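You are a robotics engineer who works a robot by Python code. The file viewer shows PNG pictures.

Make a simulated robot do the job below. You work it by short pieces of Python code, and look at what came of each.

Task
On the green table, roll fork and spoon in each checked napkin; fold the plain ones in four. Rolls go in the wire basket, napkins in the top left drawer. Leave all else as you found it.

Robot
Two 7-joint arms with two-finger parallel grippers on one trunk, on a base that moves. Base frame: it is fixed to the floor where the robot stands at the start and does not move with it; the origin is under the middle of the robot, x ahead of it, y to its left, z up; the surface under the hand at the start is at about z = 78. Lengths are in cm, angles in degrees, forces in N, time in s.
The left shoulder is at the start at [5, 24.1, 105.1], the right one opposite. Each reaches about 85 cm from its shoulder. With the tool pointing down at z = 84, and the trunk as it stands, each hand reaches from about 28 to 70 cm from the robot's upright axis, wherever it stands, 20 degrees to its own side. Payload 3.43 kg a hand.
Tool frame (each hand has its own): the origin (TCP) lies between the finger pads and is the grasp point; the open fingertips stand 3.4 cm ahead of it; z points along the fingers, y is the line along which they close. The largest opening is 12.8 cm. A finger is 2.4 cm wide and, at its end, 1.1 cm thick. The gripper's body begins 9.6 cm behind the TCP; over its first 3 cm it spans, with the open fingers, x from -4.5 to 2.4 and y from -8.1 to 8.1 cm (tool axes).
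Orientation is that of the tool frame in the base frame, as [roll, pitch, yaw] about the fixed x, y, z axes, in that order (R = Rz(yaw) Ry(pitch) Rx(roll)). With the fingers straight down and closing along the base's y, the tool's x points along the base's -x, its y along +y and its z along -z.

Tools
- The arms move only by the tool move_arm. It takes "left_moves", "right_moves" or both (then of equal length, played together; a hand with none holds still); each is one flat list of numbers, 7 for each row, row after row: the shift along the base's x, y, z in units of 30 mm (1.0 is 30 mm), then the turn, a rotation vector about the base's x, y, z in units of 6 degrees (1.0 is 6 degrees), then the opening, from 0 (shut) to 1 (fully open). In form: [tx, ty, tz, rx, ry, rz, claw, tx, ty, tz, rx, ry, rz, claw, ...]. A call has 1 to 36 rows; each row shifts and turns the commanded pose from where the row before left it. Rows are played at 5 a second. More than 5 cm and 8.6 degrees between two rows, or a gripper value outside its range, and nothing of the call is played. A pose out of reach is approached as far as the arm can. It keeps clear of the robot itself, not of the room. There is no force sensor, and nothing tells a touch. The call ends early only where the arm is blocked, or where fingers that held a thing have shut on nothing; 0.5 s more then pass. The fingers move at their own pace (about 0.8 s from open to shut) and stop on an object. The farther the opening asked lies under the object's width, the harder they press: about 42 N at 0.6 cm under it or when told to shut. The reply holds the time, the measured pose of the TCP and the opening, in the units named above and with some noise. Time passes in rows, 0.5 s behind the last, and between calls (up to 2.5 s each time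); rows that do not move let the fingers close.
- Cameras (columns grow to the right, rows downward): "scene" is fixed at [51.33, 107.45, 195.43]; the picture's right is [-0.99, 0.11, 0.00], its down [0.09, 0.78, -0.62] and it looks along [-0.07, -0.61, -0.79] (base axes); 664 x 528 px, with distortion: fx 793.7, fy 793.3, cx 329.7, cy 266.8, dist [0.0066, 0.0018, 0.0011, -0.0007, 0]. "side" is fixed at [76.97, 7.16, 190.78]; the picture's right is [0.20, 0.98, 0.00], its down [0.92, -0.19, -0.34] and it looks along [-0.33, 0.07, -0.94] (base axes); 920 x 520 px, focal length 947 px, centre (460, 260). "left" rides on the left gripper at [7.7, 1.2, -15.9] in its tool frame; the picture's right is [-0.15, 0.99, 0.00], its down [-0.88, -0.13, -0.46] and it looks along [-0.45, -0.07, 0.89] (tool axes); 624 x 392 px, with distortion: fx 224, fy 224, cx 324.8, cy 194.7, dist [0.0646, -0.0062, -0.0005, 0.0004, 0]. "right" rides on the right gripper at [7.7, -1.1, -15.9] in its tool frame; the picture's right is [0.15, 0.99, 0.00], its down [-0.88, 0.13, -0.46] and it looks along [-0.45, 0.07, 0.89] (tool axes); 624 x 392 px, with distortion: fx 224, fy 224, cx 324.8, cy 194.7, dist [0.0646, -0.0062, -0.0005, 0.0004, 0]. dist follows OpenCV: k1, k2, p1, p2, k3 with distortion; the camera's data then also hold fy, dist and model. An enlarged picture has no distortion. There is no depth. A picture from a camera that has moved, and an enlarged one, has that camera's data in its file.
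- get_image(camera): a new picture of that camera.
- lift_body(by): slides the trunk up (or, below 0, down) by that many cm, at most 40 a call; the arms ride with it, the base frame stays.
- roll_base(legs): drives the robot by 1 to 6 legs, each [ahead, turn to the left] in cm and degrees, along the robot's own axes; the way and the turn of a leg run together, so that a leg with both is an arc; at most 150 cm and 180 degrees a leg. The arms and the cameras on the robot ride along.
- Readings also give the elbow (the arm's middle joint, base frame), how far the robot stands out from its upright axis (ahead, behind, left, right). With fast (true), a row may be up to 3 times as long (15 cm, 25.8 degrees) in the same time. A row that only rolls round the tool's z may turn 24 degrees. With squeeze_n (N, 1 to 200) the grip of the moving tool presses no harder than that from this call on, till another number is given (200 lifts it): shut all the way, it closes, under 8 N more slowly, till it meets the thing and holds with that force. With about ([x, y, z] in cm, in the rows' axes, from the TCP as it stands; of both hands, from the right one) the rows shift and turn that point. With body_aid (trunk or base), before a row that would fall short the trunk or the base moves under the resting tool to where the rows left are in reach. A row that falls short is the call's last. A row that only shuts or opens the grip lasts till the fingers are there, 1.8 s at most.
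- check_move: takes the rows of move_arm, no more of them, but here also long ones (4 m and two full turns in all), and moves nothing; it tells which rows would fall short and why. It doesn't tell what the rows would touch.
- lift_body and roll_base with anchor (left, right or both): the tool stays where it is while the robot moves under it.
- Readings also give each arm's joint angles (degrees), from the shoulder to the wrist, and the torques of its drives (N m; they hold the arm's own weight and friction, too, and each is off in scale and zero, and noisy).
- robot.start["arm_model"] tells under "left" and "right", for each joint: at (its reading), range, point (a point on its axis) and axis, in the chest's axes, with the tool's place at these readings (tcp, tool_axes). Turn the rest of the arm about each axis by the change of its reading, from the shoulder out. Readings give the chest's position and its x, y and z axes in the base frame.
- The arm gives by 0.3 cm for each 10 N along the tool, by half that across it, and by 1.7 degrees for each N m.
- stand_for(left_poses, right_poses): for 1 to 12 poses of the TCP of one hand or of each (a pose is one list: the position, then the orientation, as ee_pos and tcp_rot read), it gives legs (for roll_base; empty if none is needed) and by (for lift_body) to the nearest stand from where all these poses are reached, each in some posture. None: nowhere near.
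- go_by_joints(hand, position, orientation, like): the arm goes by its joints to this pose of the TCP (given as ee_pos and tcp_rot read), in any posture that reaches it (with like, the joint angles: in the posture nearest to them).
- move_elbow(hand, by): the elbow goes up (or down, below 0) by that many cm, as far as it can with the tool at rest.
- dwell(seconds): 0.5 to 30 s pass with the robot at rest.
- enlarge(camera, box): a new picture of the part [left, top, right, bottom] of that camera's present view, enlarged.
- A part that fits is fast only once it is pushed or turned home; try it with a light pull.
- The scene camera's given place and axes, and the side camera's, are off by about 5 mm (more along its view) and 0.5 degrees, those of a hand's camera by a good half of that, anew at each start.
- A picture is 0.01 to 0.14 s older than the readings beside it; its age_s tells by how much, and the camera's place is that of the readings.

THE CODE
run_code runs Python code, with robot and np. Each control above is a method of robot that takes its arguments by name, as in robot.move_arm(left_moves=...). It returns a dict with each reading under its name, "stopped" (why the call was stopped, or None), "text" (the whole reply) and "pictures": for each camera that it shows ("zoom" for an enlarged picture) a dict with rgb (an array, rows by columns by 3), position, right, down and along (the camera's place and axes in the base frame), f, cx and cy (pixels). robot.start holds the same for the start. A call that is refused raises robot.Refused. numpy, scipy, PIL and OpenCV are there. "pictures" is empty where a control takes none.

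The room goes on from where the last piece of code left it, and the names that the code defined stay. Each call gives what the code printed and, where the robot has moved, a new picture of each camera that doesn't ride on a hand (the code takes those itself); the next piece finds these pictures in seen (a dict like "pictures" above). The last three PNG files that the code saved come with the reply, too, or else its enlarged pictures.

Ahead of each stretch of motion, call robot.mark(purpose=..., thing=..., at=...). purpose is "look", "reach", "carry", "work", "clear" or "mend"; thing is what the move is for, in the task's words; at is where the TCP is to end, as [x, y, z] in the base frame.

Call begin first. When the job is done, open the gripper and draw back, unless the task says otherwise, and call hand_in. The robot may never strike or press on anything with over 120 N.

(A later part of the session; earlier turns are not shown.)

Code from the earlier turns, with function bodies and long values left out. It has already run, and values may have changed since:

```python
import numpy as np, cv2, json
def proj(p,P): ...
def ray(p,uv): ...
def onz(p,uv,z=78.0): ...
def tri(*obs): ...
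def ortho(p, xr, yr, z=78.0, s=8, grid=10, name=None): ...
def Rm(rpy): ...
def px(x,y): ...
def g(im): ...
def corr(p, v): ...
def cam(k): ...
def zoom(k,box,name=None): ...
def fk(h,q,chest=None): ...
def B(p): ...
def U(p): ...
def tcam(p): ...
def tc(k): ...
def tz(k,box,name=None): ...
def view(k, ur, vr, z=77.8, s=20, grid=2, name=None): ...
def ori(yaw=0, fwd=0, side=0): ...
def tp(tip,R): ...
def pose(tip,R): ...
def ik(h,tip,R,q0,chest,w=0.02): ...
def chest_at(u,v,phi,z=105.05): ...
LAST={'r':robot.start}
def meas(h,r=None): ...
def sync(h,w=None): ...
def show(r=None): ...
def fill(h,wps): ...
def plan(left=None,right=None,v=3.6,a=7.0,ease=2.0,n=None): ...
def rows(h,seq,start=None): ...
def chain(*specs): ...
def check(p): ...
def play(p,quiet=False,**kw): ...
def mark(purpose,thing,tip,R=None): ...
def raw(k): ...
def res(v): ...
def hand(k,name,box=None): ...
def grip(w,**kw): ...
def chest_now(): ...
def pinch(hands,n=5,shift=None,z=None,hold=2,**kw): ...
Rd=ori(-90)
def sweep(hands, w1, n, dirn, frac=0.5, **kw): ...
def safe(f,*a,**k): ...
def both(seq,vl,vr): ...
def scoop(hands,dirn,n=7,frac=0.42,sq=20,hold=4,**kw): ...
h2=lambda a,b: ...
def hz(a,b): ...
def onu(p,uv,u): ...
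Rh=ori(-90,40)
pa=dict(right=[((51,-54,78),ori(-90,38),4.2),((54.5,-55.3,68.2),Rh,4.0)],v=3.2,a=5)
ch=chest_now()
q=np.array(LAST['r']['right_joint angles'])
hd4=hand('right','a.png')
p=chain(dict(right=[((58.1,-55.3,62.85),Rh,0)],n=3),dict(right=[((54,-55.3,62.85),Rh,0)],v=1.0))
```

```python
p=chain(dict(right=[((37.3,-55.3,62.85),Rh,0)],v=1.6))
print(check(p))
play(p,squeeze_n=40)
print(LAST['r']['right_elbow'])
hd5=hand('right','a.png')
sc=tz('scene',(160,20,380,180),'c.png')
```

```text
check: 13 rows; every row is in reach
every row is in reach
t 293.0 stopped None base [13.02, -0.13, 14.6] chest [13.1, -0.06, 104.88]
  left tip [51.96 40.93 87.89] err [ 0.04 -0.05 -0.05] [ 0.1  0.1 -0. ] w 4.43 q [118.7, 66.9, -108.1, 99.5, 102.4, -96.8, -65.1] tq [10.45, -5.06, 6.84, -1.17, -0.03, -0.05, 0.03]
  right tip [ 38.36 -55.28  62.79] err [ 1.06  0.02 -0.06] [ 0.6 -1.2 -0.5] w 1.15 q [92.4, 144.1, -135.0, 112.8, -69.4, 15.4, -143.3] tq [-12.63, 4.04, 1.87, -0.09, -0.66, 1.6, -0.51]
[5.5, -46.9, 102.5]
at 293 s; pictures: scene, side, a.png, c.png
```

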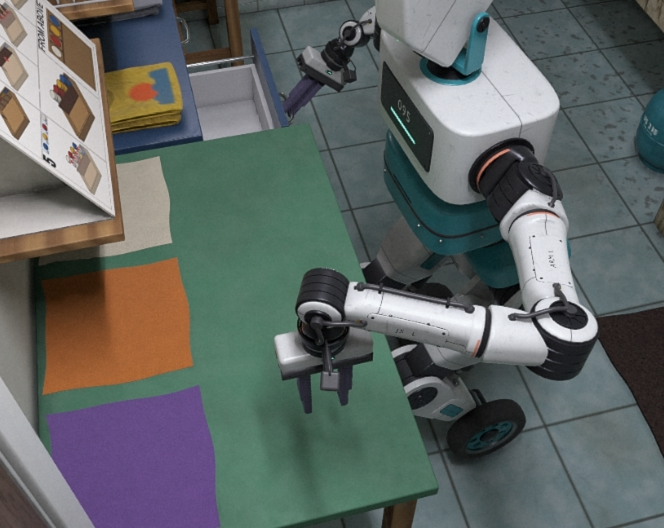

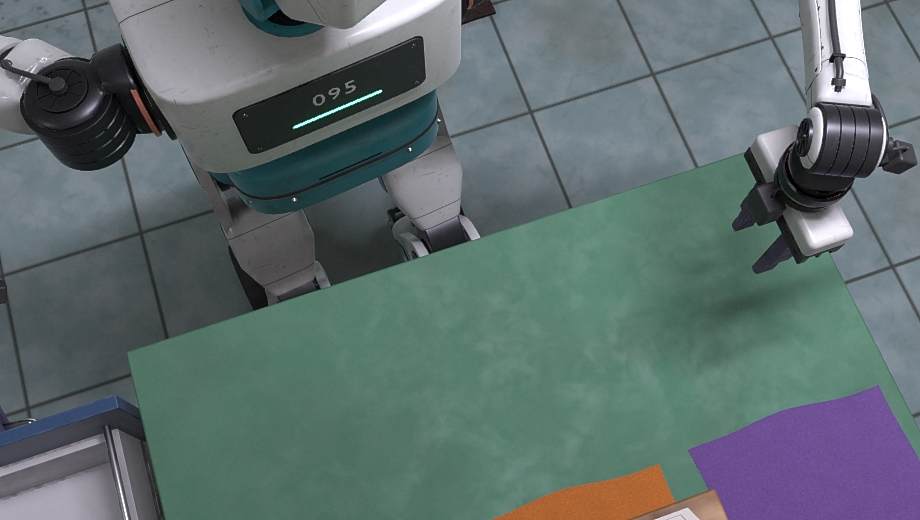

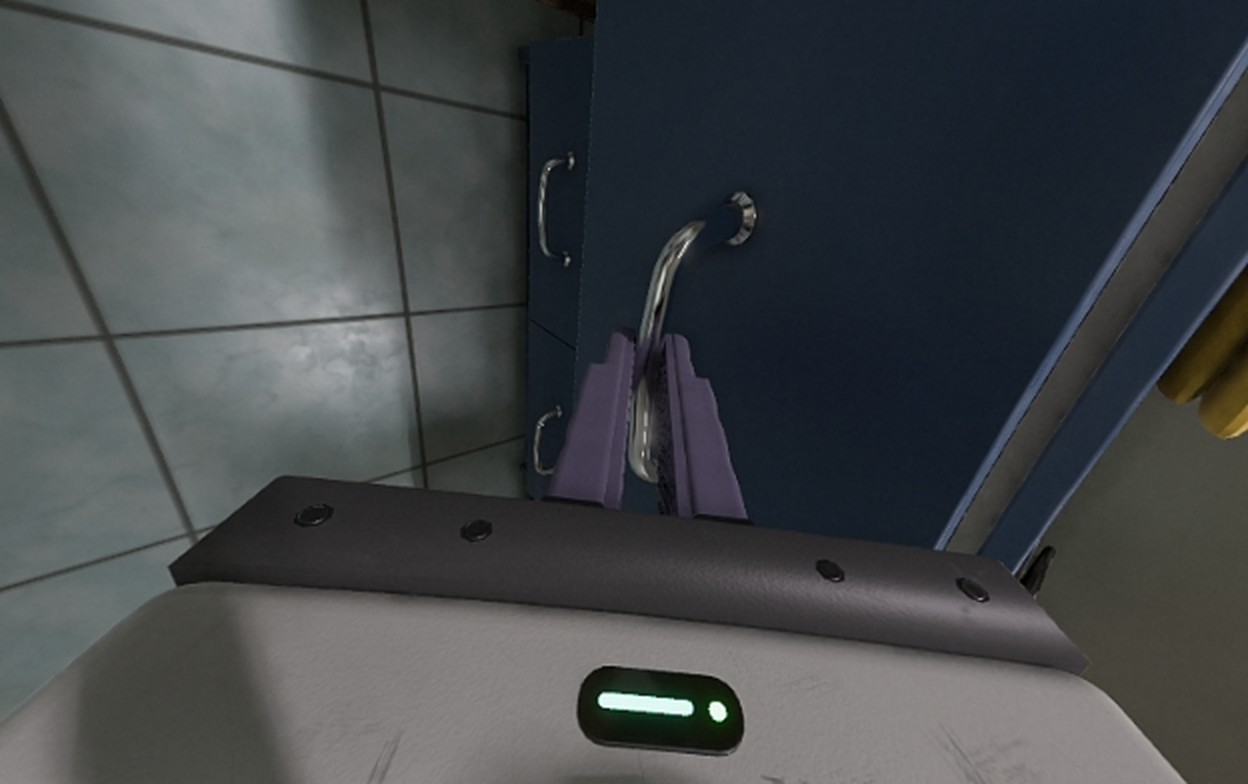

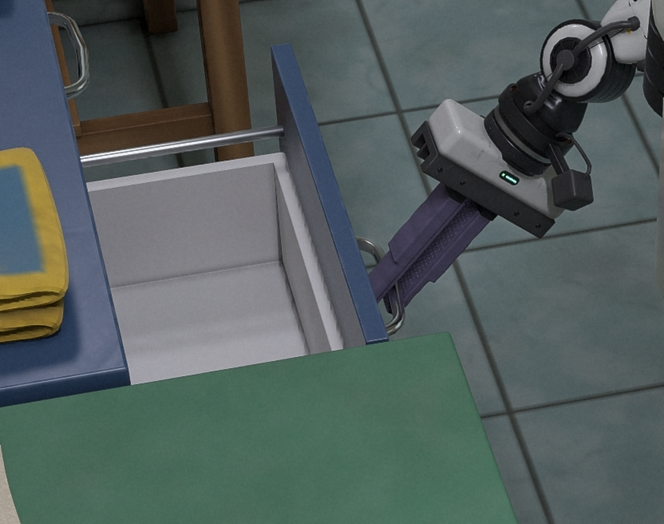

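```python
for ut in (35.0,32.8):
    p=chain(dict(right=[((ut,-55.3,62.85),Rh,0)],v=0.8))
    c=check(p)
    play(p,squeeze_n=40)
    m=meas('right') if callable(meas) else None
    print(m[0] if m is not None else None)
    if m[0][0]-ut>1.5: break
sc=tz('scene',(160,20,380,180),'c.png')
sd=tz('side',(0,340,220,520),'b.png')
```

```text
check: 5 rows; every row is in reach
t 294.3 stopped None base [13.02, -0.13, 14.6] chest [13.1, -0.04, 104.83]
  left tip [51.98 40.95 87.9 ] err [ 0.05 -0.04 -0.04] [-0.   0.1 -0. ] w 4.43 q [118.8, 66.8, -108.1, 99.5, 102.5, -96.8, -65.1] tq [9.57, -4.96, 6.79, -1.38, -0.08, -0.01, -0.02]
  right tip [ 36.06 -55.29  62.8 ] err [ 1.06  0.01 -0.05] [ 0.5 -1.1 -0.6] w 1.15 q [90.3, 146.8, -135.2, 112.7, -58.7, 15.8, -155.6] tq [-13.99, 4.17, 1.89, -0.78, -0.92, 1.05, -0.4]
[ 36.0601072  -55.28660225  62.79798202]
check: 5 rows; every row is in reach
t 295.6 stopped None base [13.02, -0.13, 14.6] chest [13.08, -0.01, 105.03]
  left tip [51.95 40.97 87.88] err [ 0.02 -0.01 -0.06] [-0.   0.1 -0. ] w 4.43 q [118.7, 66.9, -108.3, 99.6, 102.4, -96.5, -65.1] tq [10.0, -5.08, 6.71, -1.33, -0.09, -0.05, -0.04]
  right tip [ 34.08 -55.28  62.79] err [ 1.28  0.02 -0.06] [ 0.5 -0.7 -0.6] w 1.15 q [86.4, 146.5, -136.6, 112.2, -41.7, 14.4, -172.3] tq [-14.57, 5.3, 0.46, -2.06, -1.09, 0.69, -0.51]
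[ 34.08347155 -55.28365533  62.79244141]
at 296 s; pictures: scene, side, c.png, b.png
```

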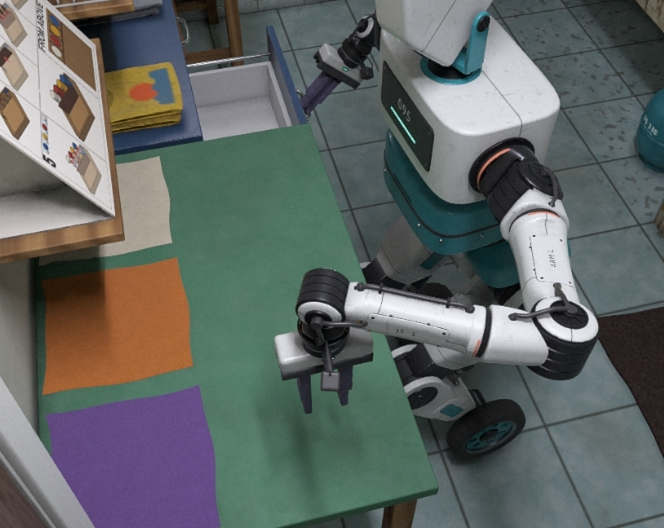

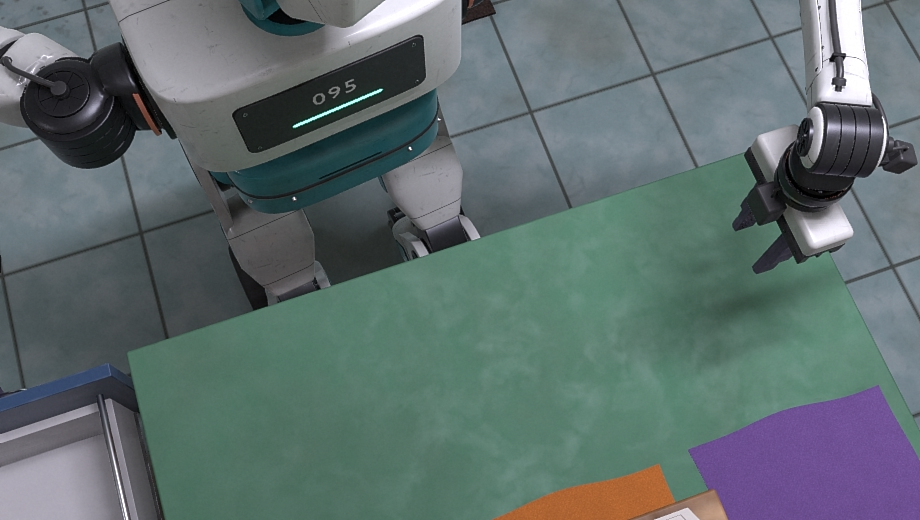

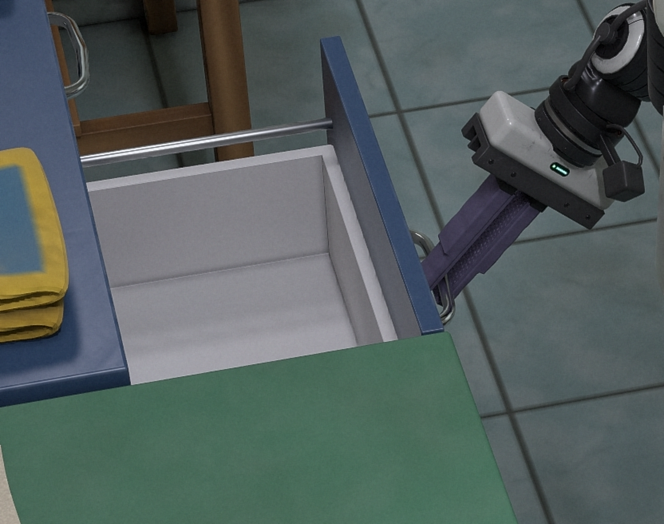

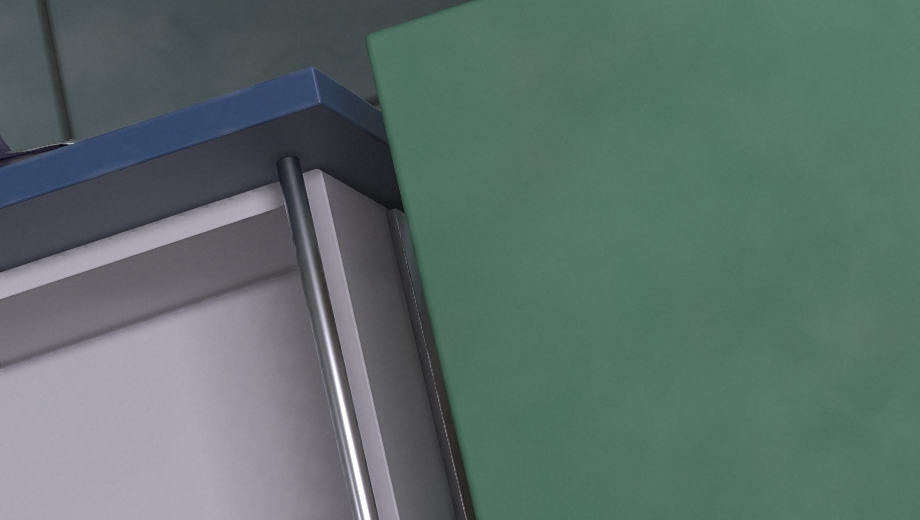

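```python
mark('clear','top left drawer',(46,-51,85),ori(-60,2))
p=chain(dict(right=[((33.9,-55.3,62.85),Rh,0)],n=1),dict(right=[(None,None,3.2)],n=3),
        dict(right=[((32.6,-55.3,65.2),ori(-90,35),3.2)],n=3),
        dict(right=[((32.8,-55.0,72),ori(-88,22),4),((37,-54,81),ori(-75,8),6),((47,-51,85),ori(-50,0),8)],v=3.0,a=7.5))
print(check(p))
```

```text
check: 19 rows; every row is in reach
every row is in reach
at 296 s; pictures: scene, side
```

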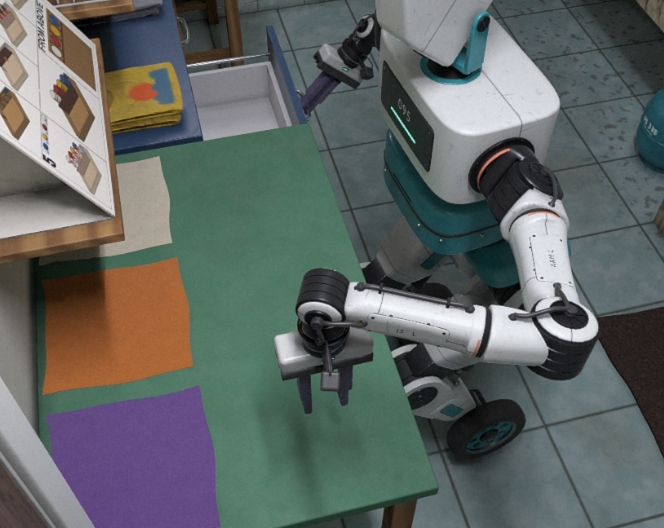

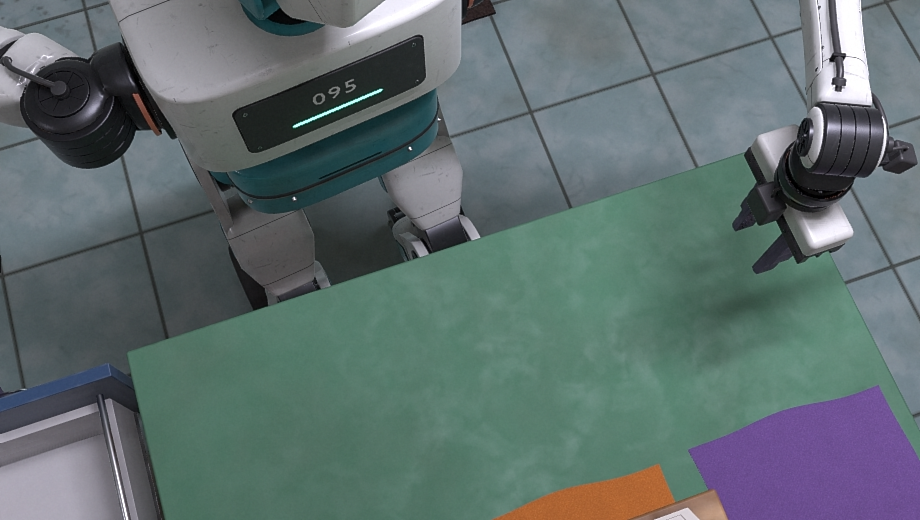

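```python
play(p)
print(LAST['r']['right_elbow'])
dr1=hand('right','a.png')
sc=tz('scene',(160,20,380,180),'c.png')
```

```text
t 300.1 stopped None base [13.02, -0.13, 14.6] chest [13.01, 0.0, 104.95]
  left tip [51.91 40.98 87.91] err [-0.02 -0.01 -0.03] [0. 0. 0.] w 4.43 q [118.8, 66.9, -108.2, 99.6, 102.4, -96.6, -65.1] tq [9.77, -4.36, 6.72, -1.55, -0.07, -0.02, -0.01]
  right tip [ 47.02 -50.99  84.96] err [ 0.02  0.01 -0.04] [-0.1  0.3  0.1] w 7.88 q [21.0, 127.1, -37.7, 111.6, -60.5, 68.8, -126.4] tq [3.37, 10.34, 5.15, -2.21, 0.02, 0.02, -0.05]
[25.8, -47.9, 122.0]
at 300 s; pictures: scene, side, a.png, c.png
```

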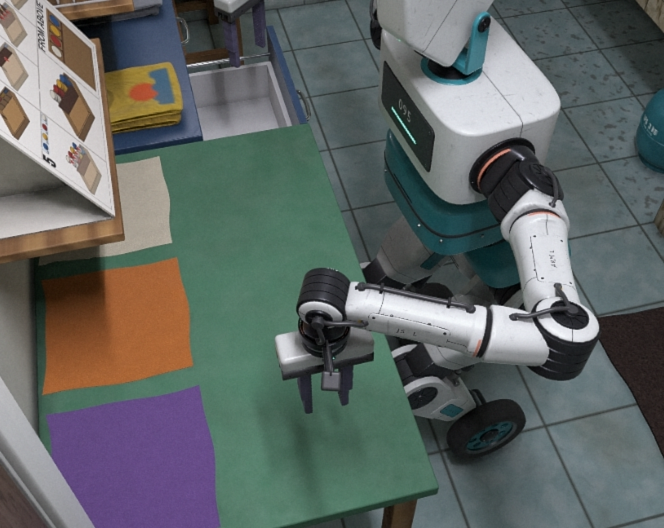

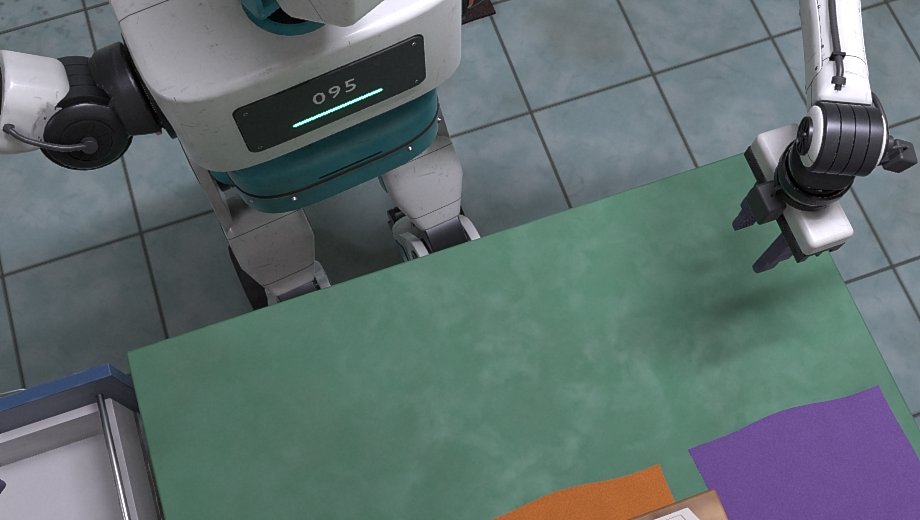

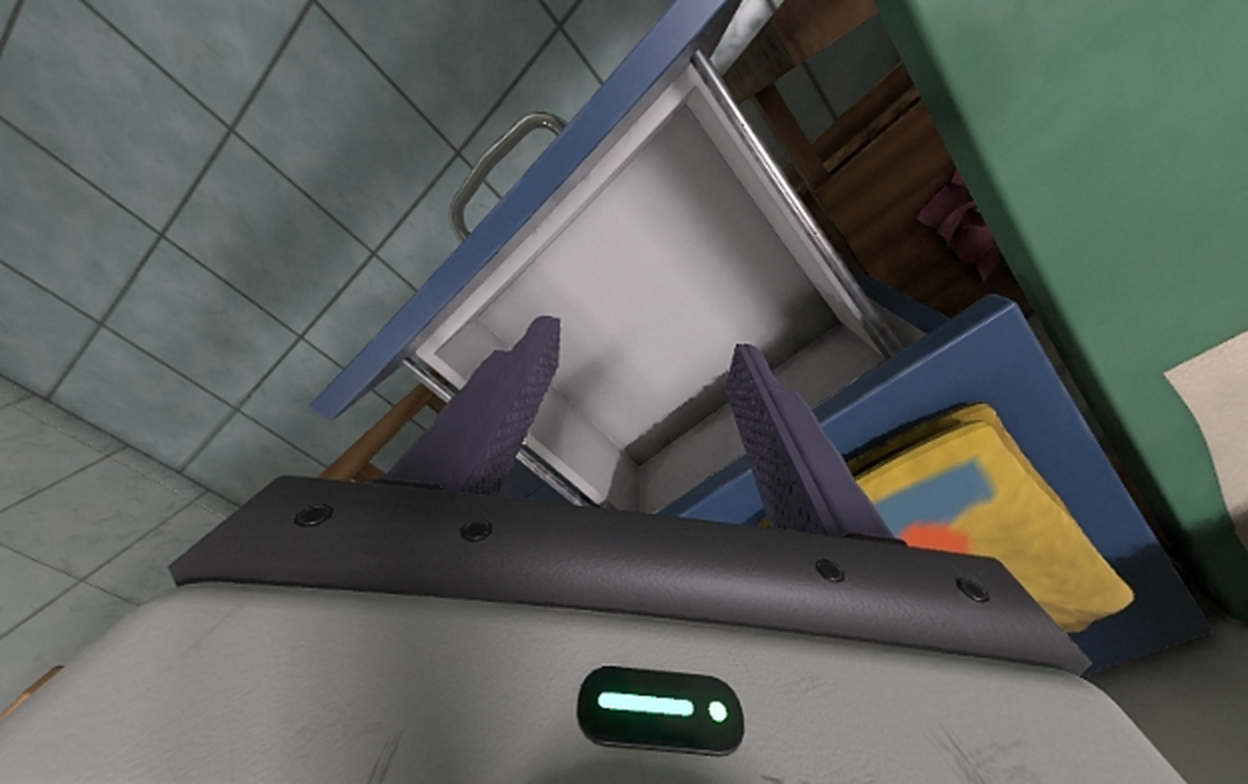

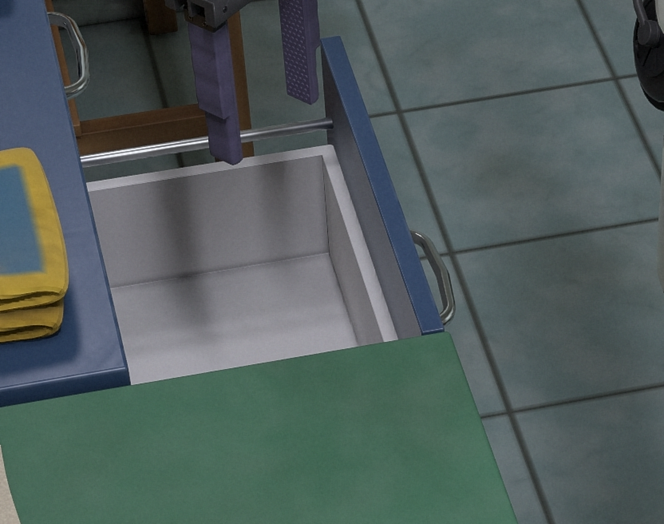

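```python
ch=chest_now()
q0=np.array(LAST['r']['right_joint angles'])
tgt=np.array([54.,-24,87]); Rt=ori(0,3)
qt,e=ik('right',tgt,Rt,np.array([128,54,-115,115,-68,85,-110.]),ch); print(qt.round(1),e)
import inspect
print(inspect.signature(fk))
out=fk('right',q0,ch); print(type(out), [np.shape(o) for o in out])
for s in np.linspace(0,1,11):
    o=fk('right',q0+(qt-q0)*s,ch)
    print(round(s,1), [np.round(x,1).tolist() if np.size(x)<=3 else None for x in o])
# drawer box
for nm,a,b in [('floor front right',(329,252),(476,318)),('rim front right',(325,157),(433,352))]:
    print(nm, tri((sc,a),(dr1,h2(*b))))
print('floor front left', tri((sd,(298,266)),(dr1,h2(683,103))))
```

```text
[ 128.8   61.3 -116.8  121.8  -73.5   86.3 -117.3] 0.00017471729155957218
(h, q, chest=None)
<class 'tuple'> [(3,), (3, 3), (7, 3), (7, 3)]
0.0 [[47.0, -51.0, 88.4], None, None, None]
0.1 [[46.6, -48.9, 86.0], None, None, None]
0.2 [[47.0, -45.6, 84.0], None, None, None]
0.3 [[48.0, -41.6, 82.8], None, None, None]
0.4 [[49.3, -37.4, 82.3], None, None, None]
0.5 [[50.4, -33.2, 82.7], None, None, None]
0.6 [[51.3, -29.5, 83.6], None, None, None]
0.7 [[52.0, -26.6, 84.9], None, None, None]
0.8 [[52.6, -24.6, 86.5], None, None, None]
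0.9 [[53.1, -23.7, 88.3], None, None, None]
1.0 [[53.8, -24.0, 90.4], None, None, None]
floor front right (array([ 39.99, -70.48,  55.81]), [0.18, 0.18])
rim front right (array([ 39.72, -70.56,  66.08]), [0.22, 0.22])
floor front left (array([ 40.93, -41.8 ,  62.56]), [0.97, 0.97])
at 300 s; pictures: none, as the robot has not moved
```

```python
for nm,b in [('back right',(622,450)),('back left',(840,323)),('front left',(683,103)),('front right',(476,318))]:
    print(nm, np.round(onz(dr1,h2(*b),55.8),1))
def pathinfo(h,q0,qt,w=8):
    res=[]
    for s in np.linspace(0,1,11):
        P,Rm,pts,ax=fk(h,q0+(qt-q0)*s,ch)
        tips=[P+Rm@np.array([x,y,3.4]) for x in(-1.2,1.2) for y in (-w/2-1.1,w/2+1.1)]
        res.append((round(s,1),np.round(P+Rm@np.array([0,0,3.4]),1).tolist(),round(min(t[2] for t in tips),1),round(float(np.degrees(np.arccos(-Rm[2,2]))),0),np.round(pts[3],0).tolist()))
    return res
for tgt in [(58,-21,92.),(60,-20,94.)]:
    Rt=ori(0,6)
    qt,e=ik('right',np.array(tgt),Rt,np.array([128,45,-115,105,-68,85,-110.]),ch); print(tgt,qt.round(1),e)
    for r in pathinfo('right',q0,qt): print(r)
```

```text
back right [ 63.8 -70.4  55.8]
back left [ 67.2 -40.5  55.8]
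front left [ 39.9 -40.6  55.8]
front right [ 40.2 -70.5  55.8]
(58, -21, 92.0) [ 131.2   52.1 -114.   112.   -69.3   87.4 -118.5] 0.00015543688229264816
(np.float64(0.0), [47.0, -51.0, 85.0], np.float64(84.9), 0.0, [19.0, -51.0, 122.0])
(np.float64(0.1), [47.3, -48.3, 82.7], np.float64(82.0), 8.0, [18.0, -53.0, 118.0])
(np.float64(0.2), [48.4, -44.4, 81.0], np.float64(79.7), 16.0, [18.0, -55.0, 113.0])
(np.float64(0.3), [50.0, -39.8, 80.1], np.float64(78.4), 22.0, [20.0, -56.0, 109.0])
(np.float64(0.4), [51.8, -35.0, 80.2], np.float64(78.1), 26.0, [23.0, -56.0, 106.0])
(np.float64(0.5), [53.3, -30.4, 81.1], np.float64(78.9), 28.0, [27.0, -56.0, 105.0])
(np.float64(0.6), [54.4, -26.3, 82.7], np.float64(80.4), 27.0, [30.0, -55.0, 105.0])
(np.float64(0.7), [55.3, -23.2, 84.5], np.float64(82.5), 23.0, [34.0, -53.0, 106.0])
(np.float64(0.8), [56.1, -21.3, 86.6], np.float64(85.1), 17.0, [37.0, -51.0, 109.0])
(np.float64(0.9), [57.0, -20.5, 89.1], np.float64(88.2), 9.0, [39.0, -49.0, 113.0])
(np.float64(1.0), [58.0, -21.0, 92.0], np.float64(91.9), 6.0, [39.0, -46.0, 118.0])
(60, -20, 94.0) [ 131.    48.  -112.8  105.4  -67.4   88.9 -120.9] 0.0001408075288972158
(np.float64(0.0), [47.0, -51.0, 85.0], np.float64(84.9), 0.0, [19.0, -51.0, 122.0])
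(np.float64(0.1), [47.5, -48.4, 82.7], np.float64(82.0), 8.0, [18.0, -53.0, 117.0])
(np.float64(0.2), [48.9, -44.5, 81.0], np.float64(79.7), 16.0, [18.0, -55.0, 113.0])
(np.float64(0.3), [50.8, -39.9, 80.2], np.float64(78.4), 23.0, [20.0, -56.0, 109.0])
(np.float64(0.4), [52.8, -35.0, 80.4], np.float64(78.2), 27.0, [24.0, -56.0, 106.0])
(np.float64(0.5), [54.6, -30.3, 81.5], np.float64(79.1), 29.0, [28.0, -55.0, 105.0])
(np.float64(0.6), [56.0, -26.2, 83.2], np.float64(80.8), 28.0, [32.0, -54.0, 105.0])
(np.float64(0.7), [57.1, -22.9, 85.3], np.float64(83.2), 24.0, [35.0, -52.0, 107.0])
(np.float64(0.8), [58.0, -20.7, 87.8], np.float64(86.2), 18.0, [38.0, -50.0, 110.0])
(np.float64(0.9), [58.9, -19.8, 90.6], np.float64(89.8), 9.0, [40.0, -48.0, 114.0])
(np.float64(1.0), [60.0, -20.0, 94.0], np.float64(93.9), 6.0, [40.0, -45.0, 119.0])
at 300 s; pictures: none, as the robot has not moved
```

```python
mark('reach','beige napkin',(72.4,-17.8,78.1),ori(0,10))
LAST['r']=robot.move_elbow(hand='right',by=-17)
print(LAST['r']['stopped'], LAST['r']['right_elbow'])
sync('right',8); show()
R10=ori(0,10)
p=chain(dict(right=[((56,-36,86),ori(-25,4),10),((69,-20,83),ori(-2,10),12.6),((72.4,-17.8,80),R10,12.6)],v=3.5,a=8))
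print(check(p))
```

```text
None [25.8, -53.1, 105.5]
t 302.3 stopped None base [13.02, -0.13, 14.6] chest [13.0, 0.0, 104.98]
  left tip [51.91 40.99 87.91] err [-0.02  0.   -0.03] [0. 0. 0.] w 4.43 q [118.8, 66.9, -108.3, 99.6, 102.4, -96.6, -65.1] tq [9.55, -4.46, 6.66, -1.01, -0.1, 0.02, 0.03]
  right tip [ 46.99 -50.99  84.93] err [0. 0. 0.] [0. 0. 0.] w 7.88 q [89.7, 105.0, -76.7, 111.8, -85.0, 102.2, -116.0] tq [2.39, -0.59, 6.8, 0.07, 0.03, 0.04, 0.03]
check: 15 rows; every row is in reach
every row is in reach
at 302 s; pictures: scene, side
```

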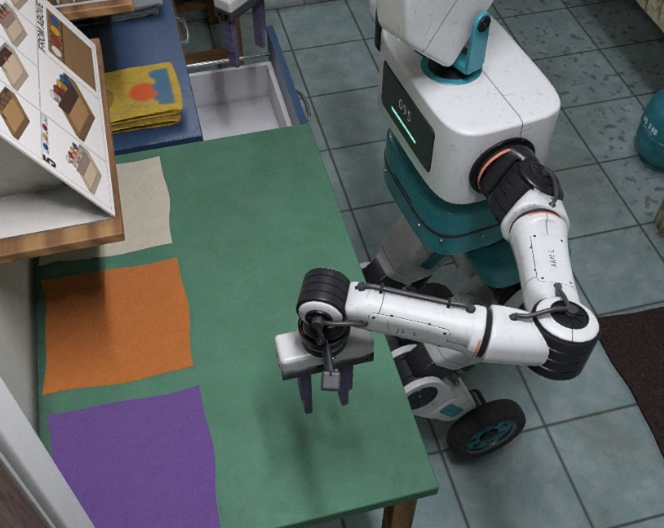

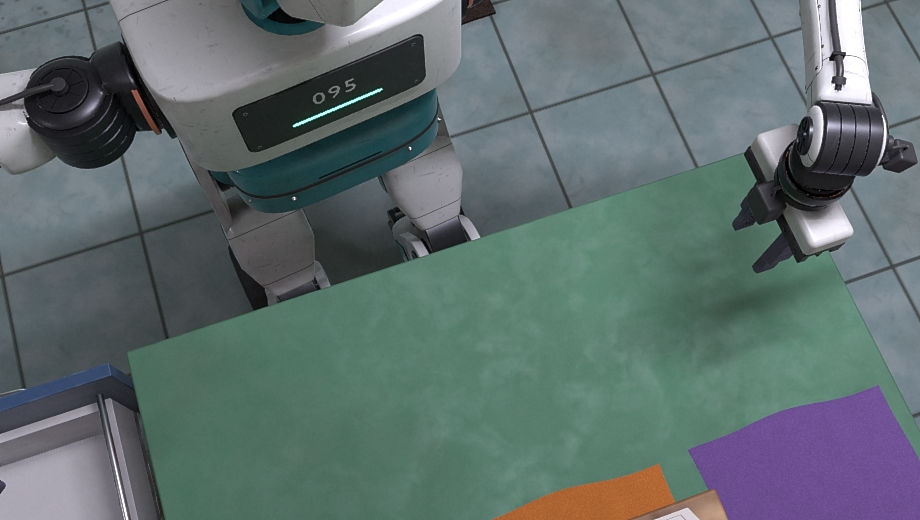

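```python
p=chain(dict(right=[((56,-36,86),ori(-25,4),10),((69,-20,83),ori(-2,10),12.6),((72.4,-17.8,80),R10,12.6)],
             left=[((51.5,34,88),Rd,4.4),((50,23,87),Rd,4.4),((49.5,20,86.5),Rd,4.4)],v=3.5,a=8))
play(p)
pr=hand('right','c.png')
a=ortho(pr,(62,98),(-36,2),78.15,22,2,'a.png')
```

```text
t 305.8 stopped None base [13.02, -0.13, 14.6] chest [13.0, 0.0, 104.98]
  left tip [49.46 19.99 86.48] err [-0.04 -0.01 -0.02] [ 0.1 -0.2 -0. ] w 4.43 q [116.4, 44.8, -104.4, 116.5, 108.4, -86.0, -28.0] tq [10.51, -1.33, 6.38, -2.15, -0.04, 0.04, -0.05]
  right tip [ 72.45 -17.75  79.95] err [ 0.05  0.05 -0.05] [-0.1 -0.2 -0. ] w 12.6 q [86.4, 39.2, -81.7, 85.2, -101.4, 89.5, -128.0] tq [14.67, 0.52, 6.99, 0.81, -0.22, -0.18, 0.02]
at 306 s; pictures: scene, side, c.png, a.png
```

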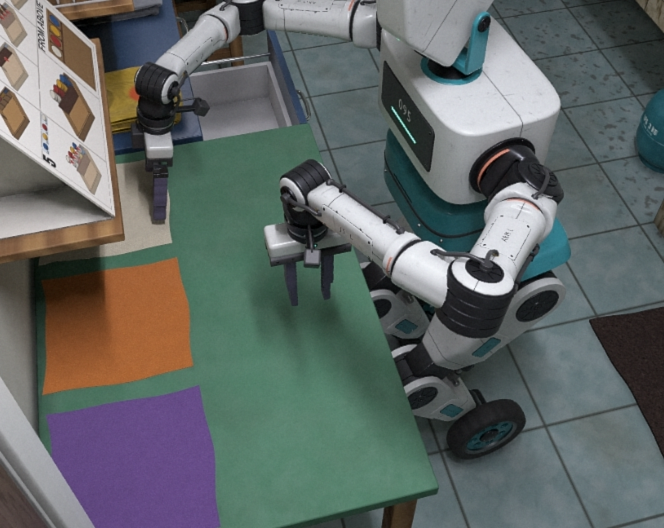

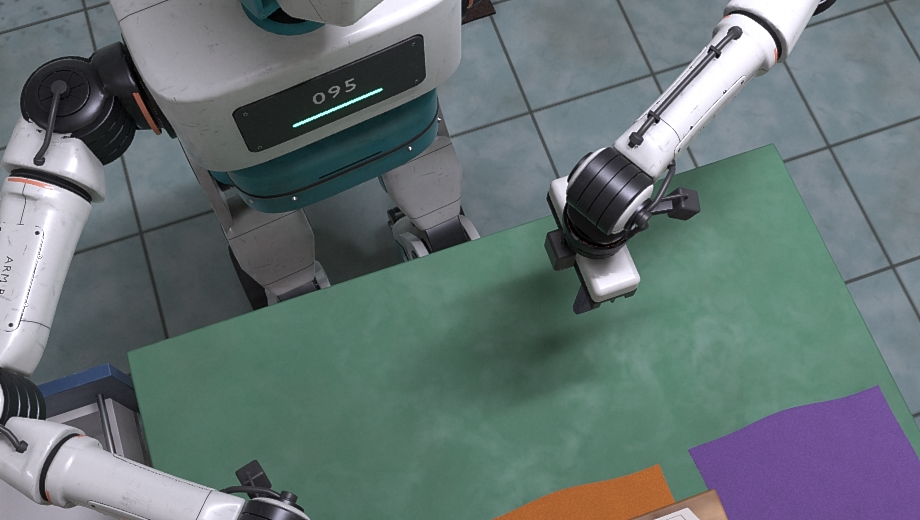

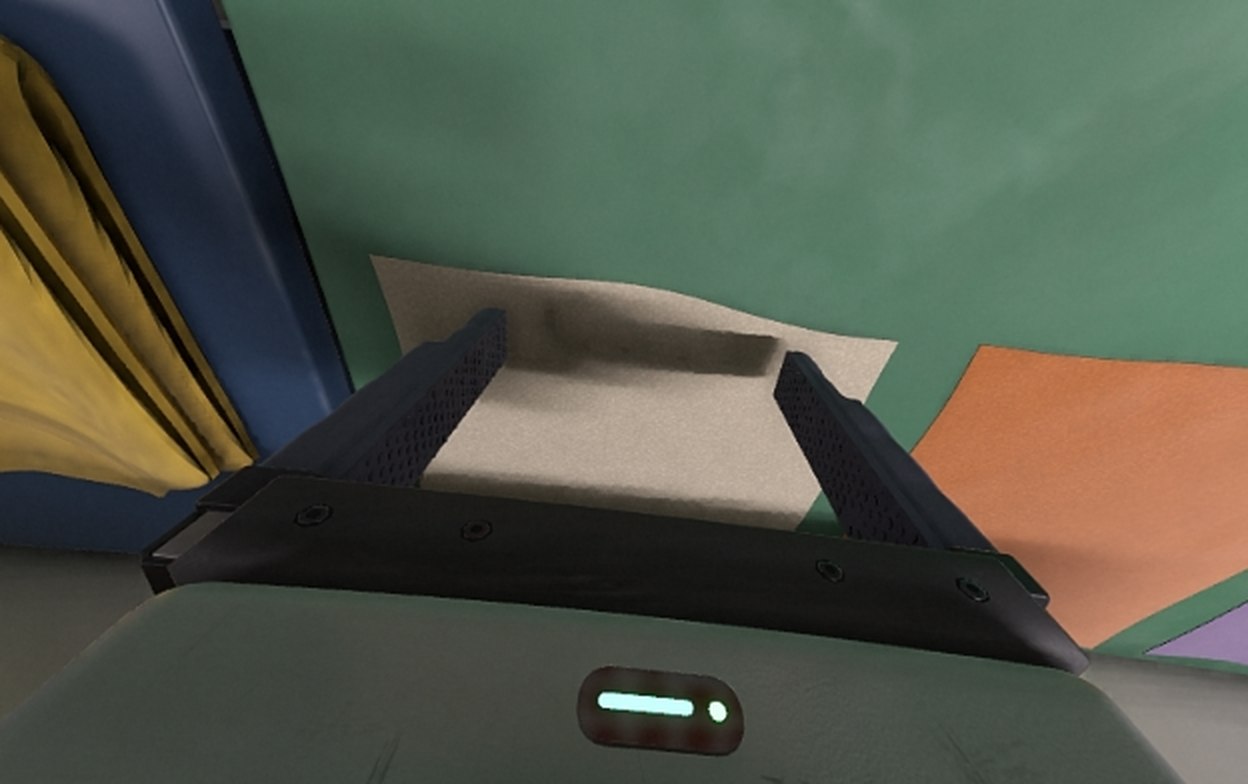

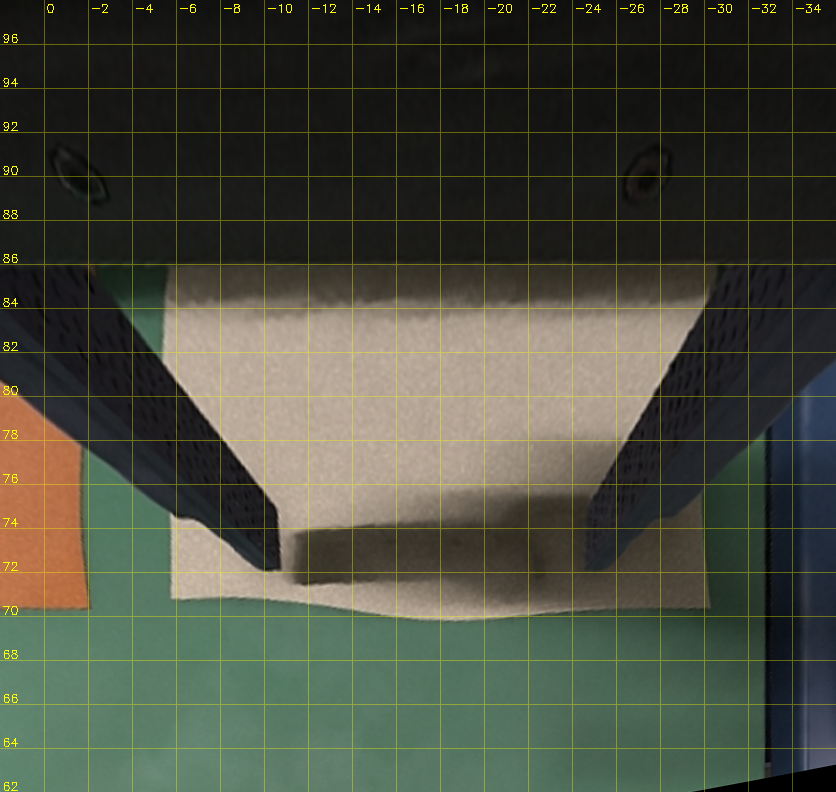

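```python
p=chain(dict(right=[((72.7,-18.0,78.7),R10,12.6)],n=1),dict(right=[((72.7,-18.0,78.08),R10,12.6)],n=2))
play(p)
mark('work','beige napkin',(43,-18.0,78.08),R10)
p=chain(dict(right=[((71.7,-18.0,78.08),R10,12.6)],n=2),dict(right=[((65,-18.0,78.08),R10,12.6)],v=1.4))
play(p)
pr=hand('right','c.png')
a=ortho(pr,(56,92),(-36,2),78.15,22,2,'a.png')
```

```text
t 306.6 stopped None base [13.02, -0.13, 14.6] chest [12.95, -0.01, 104.99]
  left tip [49.46 20.   86.5 ] err [-0.04  0.    0.  ] [ 0.  -0.2 -0. ] w 4.43 q [116.4, 44.8, -104.4, 116.5, 108.4, -86.0, -28.1] tq [10.66, -1.39, 5.97, -1.96, -0.1, 0.0, -0.01]
  right tip [ 72.79 -17.99  78.35] err [0.09 0.01 0.27] [ 0.  -0.4 -0. ] w 12.6 q [84.8, 39.3, -82.3, 84.5, -102.6, 87.5, -128.5] tq [11.83, 0.01, 5.47, 0.29, -0.18, -0.35, -0.03]
t 308.7 stopped None base [13.02, -0.13, 14.6] chest [12.99, 0.0, 104.98]
  left tip [49.48 20.01 86.47] err [-0.02  0.01 -0.03] [ 0.  -0.2 -0. ] w 4.43 q [116.4, 44.8, -104.4, 116.5, 108.4, -86.0, -28.1] tq [10.67, -1.57, 6.17, -1.9, -0.1, -0.04, 0.0]
  right tip [ 65.28 -17.95  78.36] err [0.28 0.05 0.28] [ 0.  -0.9 -0. ] w 12.6 q [83.5, 47.6, -81.9, 105.3, -103.1, 89.5, -116.3] tq [9.2, 0.18, 4.82, 1.27, 1.03, 0.36, 0.0]
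at 309 s; pictures: scene, side, c.png, a.png
```

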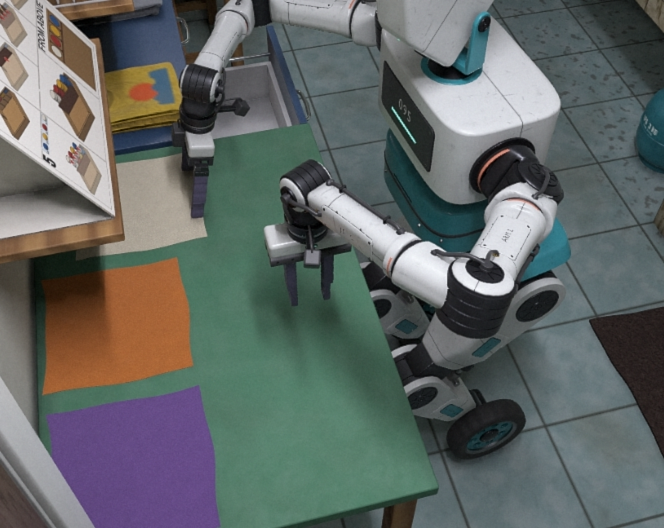

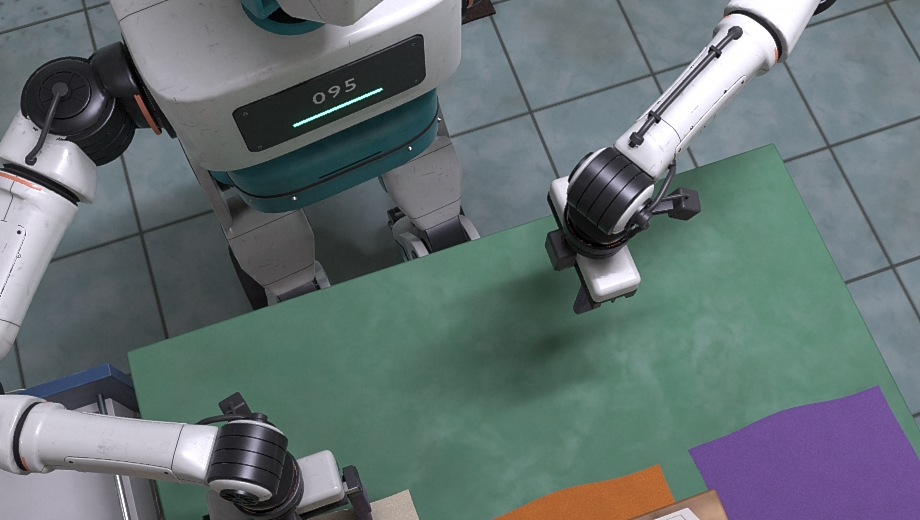

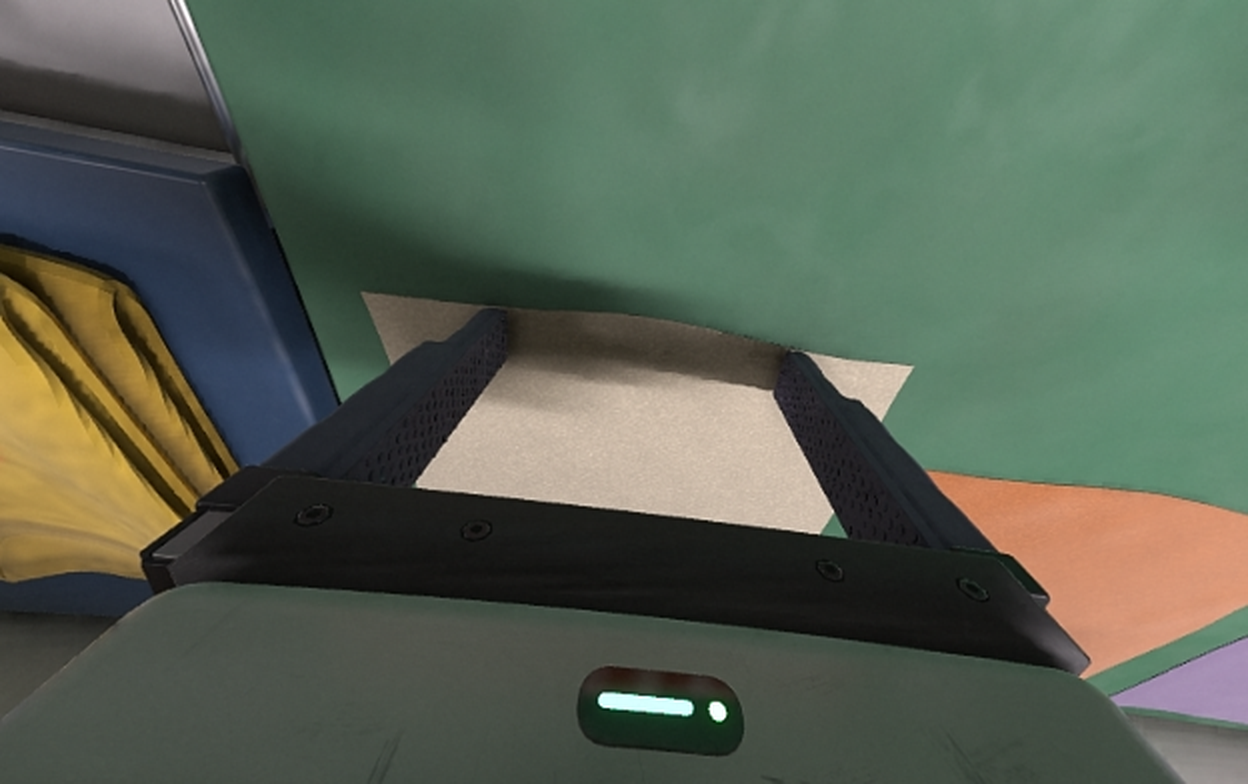

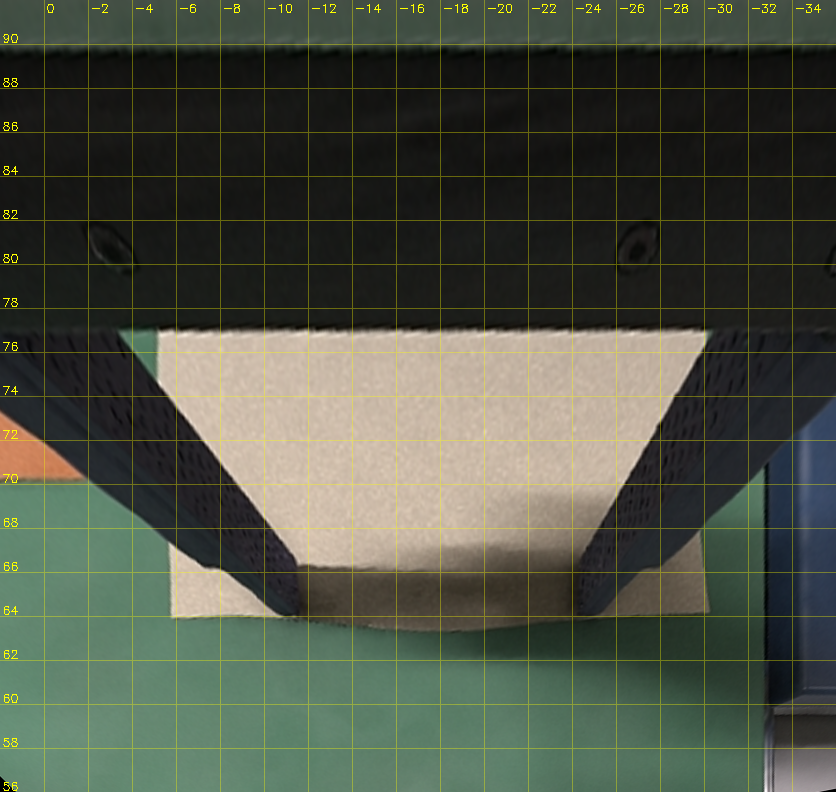

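```python
mark('work','beige napkin',(58.5,-18.0,78.2),R10)
p=chain(dict(right=[((65.4,-18.0,78.9),R10,12.6)],n=1),dict(right=[((67.7,-18.0,78.9),R10,12.6)],n=2),dict(right=[((67.7,-18.0,78.2),R10,12.6)],n=2),
        dict(right=[((66.7,-18.0,78.2),R10,12.6)],n=2),dict(right=[((58.5,-18.0,78.2),R10,12.6)],v=1.4))
play(p)
pr=hand('right','c.png')
a=ortho(pr,(50,86),(-36,2),78.15,22,2,'a.png')
```

```text
t 312.0 stopped None base [13.02, -0.13, 14.6] chest [12.99, 0.01, 104.92]
  left tip [49.48 20.02 86.46] err [-0.02  0.02 -0.04] [ 0.  -0.2 -0. ] w 4.43 q [116.4, 44.8, -104.4, 116.4, 108.4, -86.0, -28.1] tq [10.78, -2.04, 6.26, -1.63, -0.1, -0.01, -0.01]
  right tip [ 58.7  -18.02  78.35] err [ 0.2  -0.02  0.15] [-0.  -0.7 -0.1] w 12.6 q [83.7, 53.0, -82.7, 120.5, -102.5, 90.8, -106.5] tq [8.3, 0.09, 4.61, 1.54, 0.85, 0.36, 0.04]
at 312 s; pictures: scene, side, c.png, a.png
```

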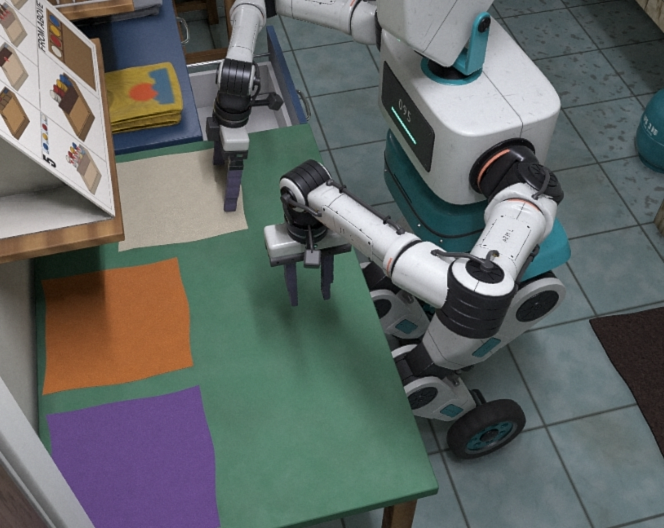

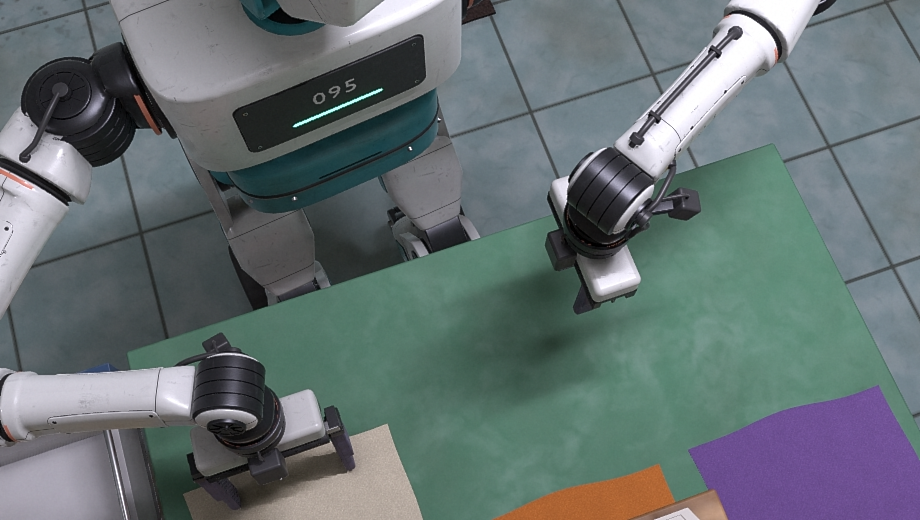

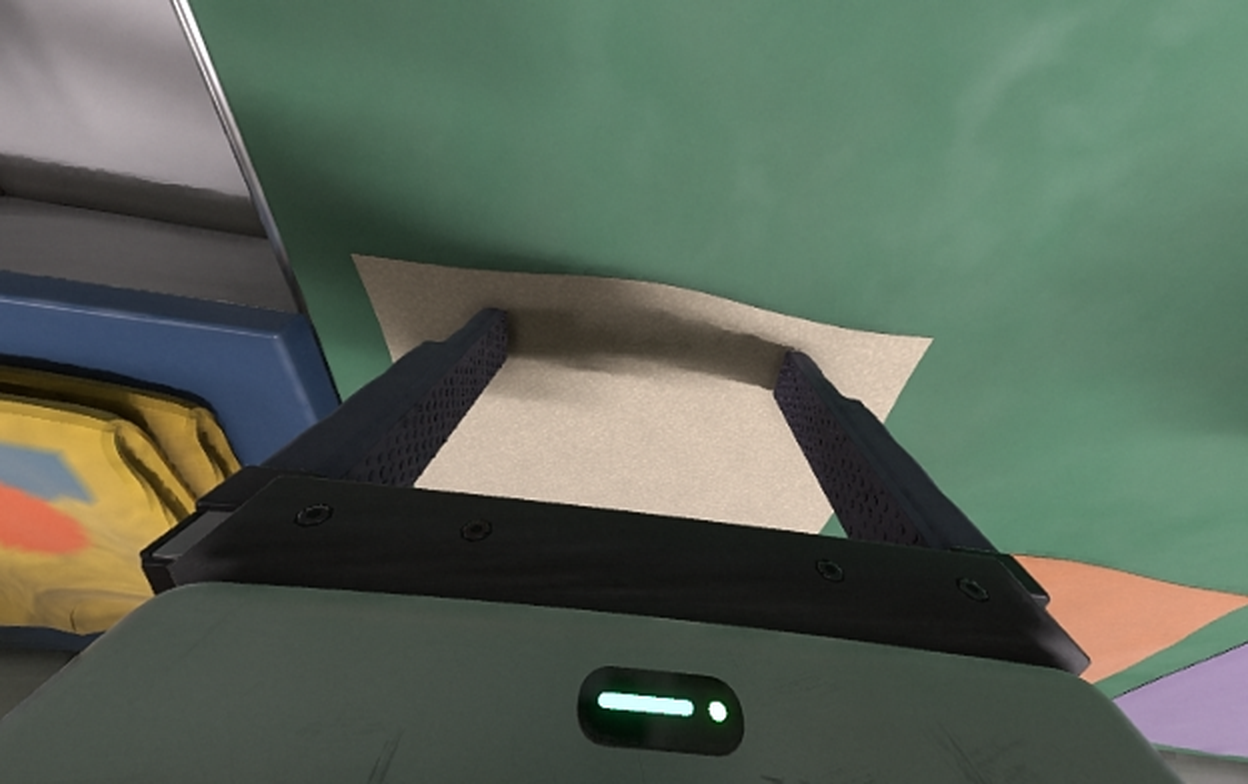

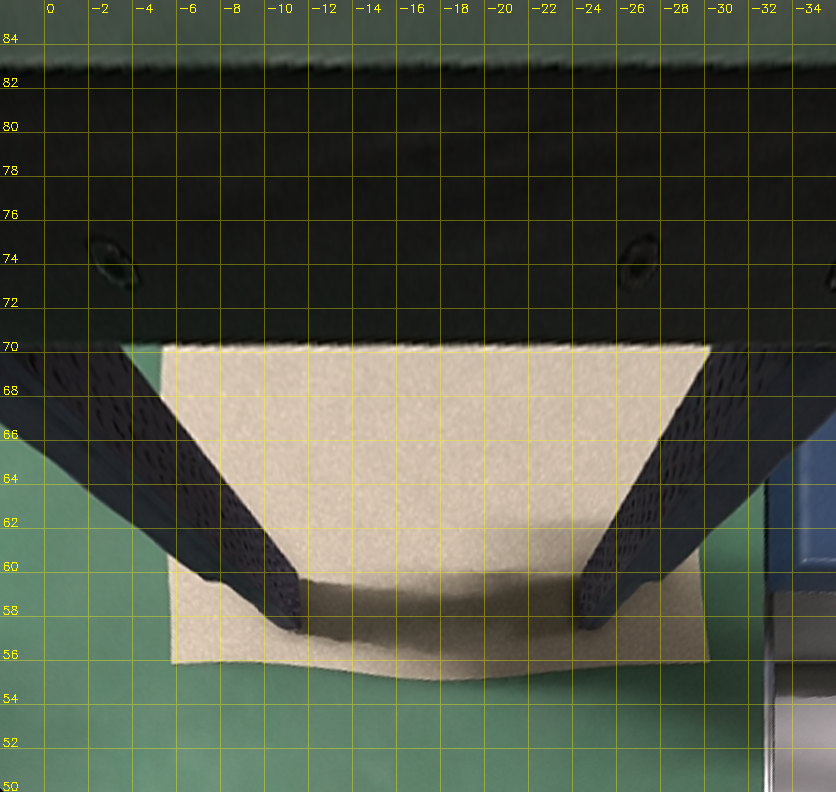

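```python
mark('reach','beige napkin',(57.6,-28.3,77.95),Rd)
p=chain(dict(right=[((58.6,-18.6,80.2),ori(-6,8),11),((57.9,-26.5,81.5),ori(-72,1),4.4),((57.65,-28.3,79.6),Rd,4.4)],
             left=[((50.5,17,86),Rd,4.4),((56.5,-4,82.5),Rd,4.4),((57.7,-7.7,79.6),Rd,4.4)],v=3.0,a=8.4))
print(check(p))
play(p)
pl=hand('left','c.png'); pr=hand('right','c.png')
a=ortho(pl,(50,66),(-14,0),78.15,30,1,'a.png')
b=ortho(pr,(50,84),(-34,-10),78.15,24,1,'b.png')
p2=view('scene',(50,90),(-36,2),78.15,20,grid=2,name='c.png')
```

```text
check: 14 rows; every row is in reach
every row is in reach
t 315.2 stopped None base [13.02, -0.13, 14.6] chest [13.0, -0.01, 104.96]
  left tip [57.61 -7.72 79.56] err [-0.09 -0.02 -0.04] [ 0.1 -0.1 -0. ] w 4.43 q [102.7, -9.3, -103.6, 69.7, 107.3, -80.1, -20.8] tq [13.71, 2.59, 6.12, -1.55, -0.15, 0.08, 0.02]
  right tip [ 57.57 -28.36  79.57] err [-0.08 -0.06 -0.03] [-0.1  0.2  0.2] w 4.43 q [82.4, 66.2, -77.9, 112.6, -90.7, 96.2, -37.3] tq [9.74, 1.35, 6.3, 0.6, -0.09, -0.1, 0.04]
at 315 s; pictures: scene, side, a.png, b.png, c.png
```

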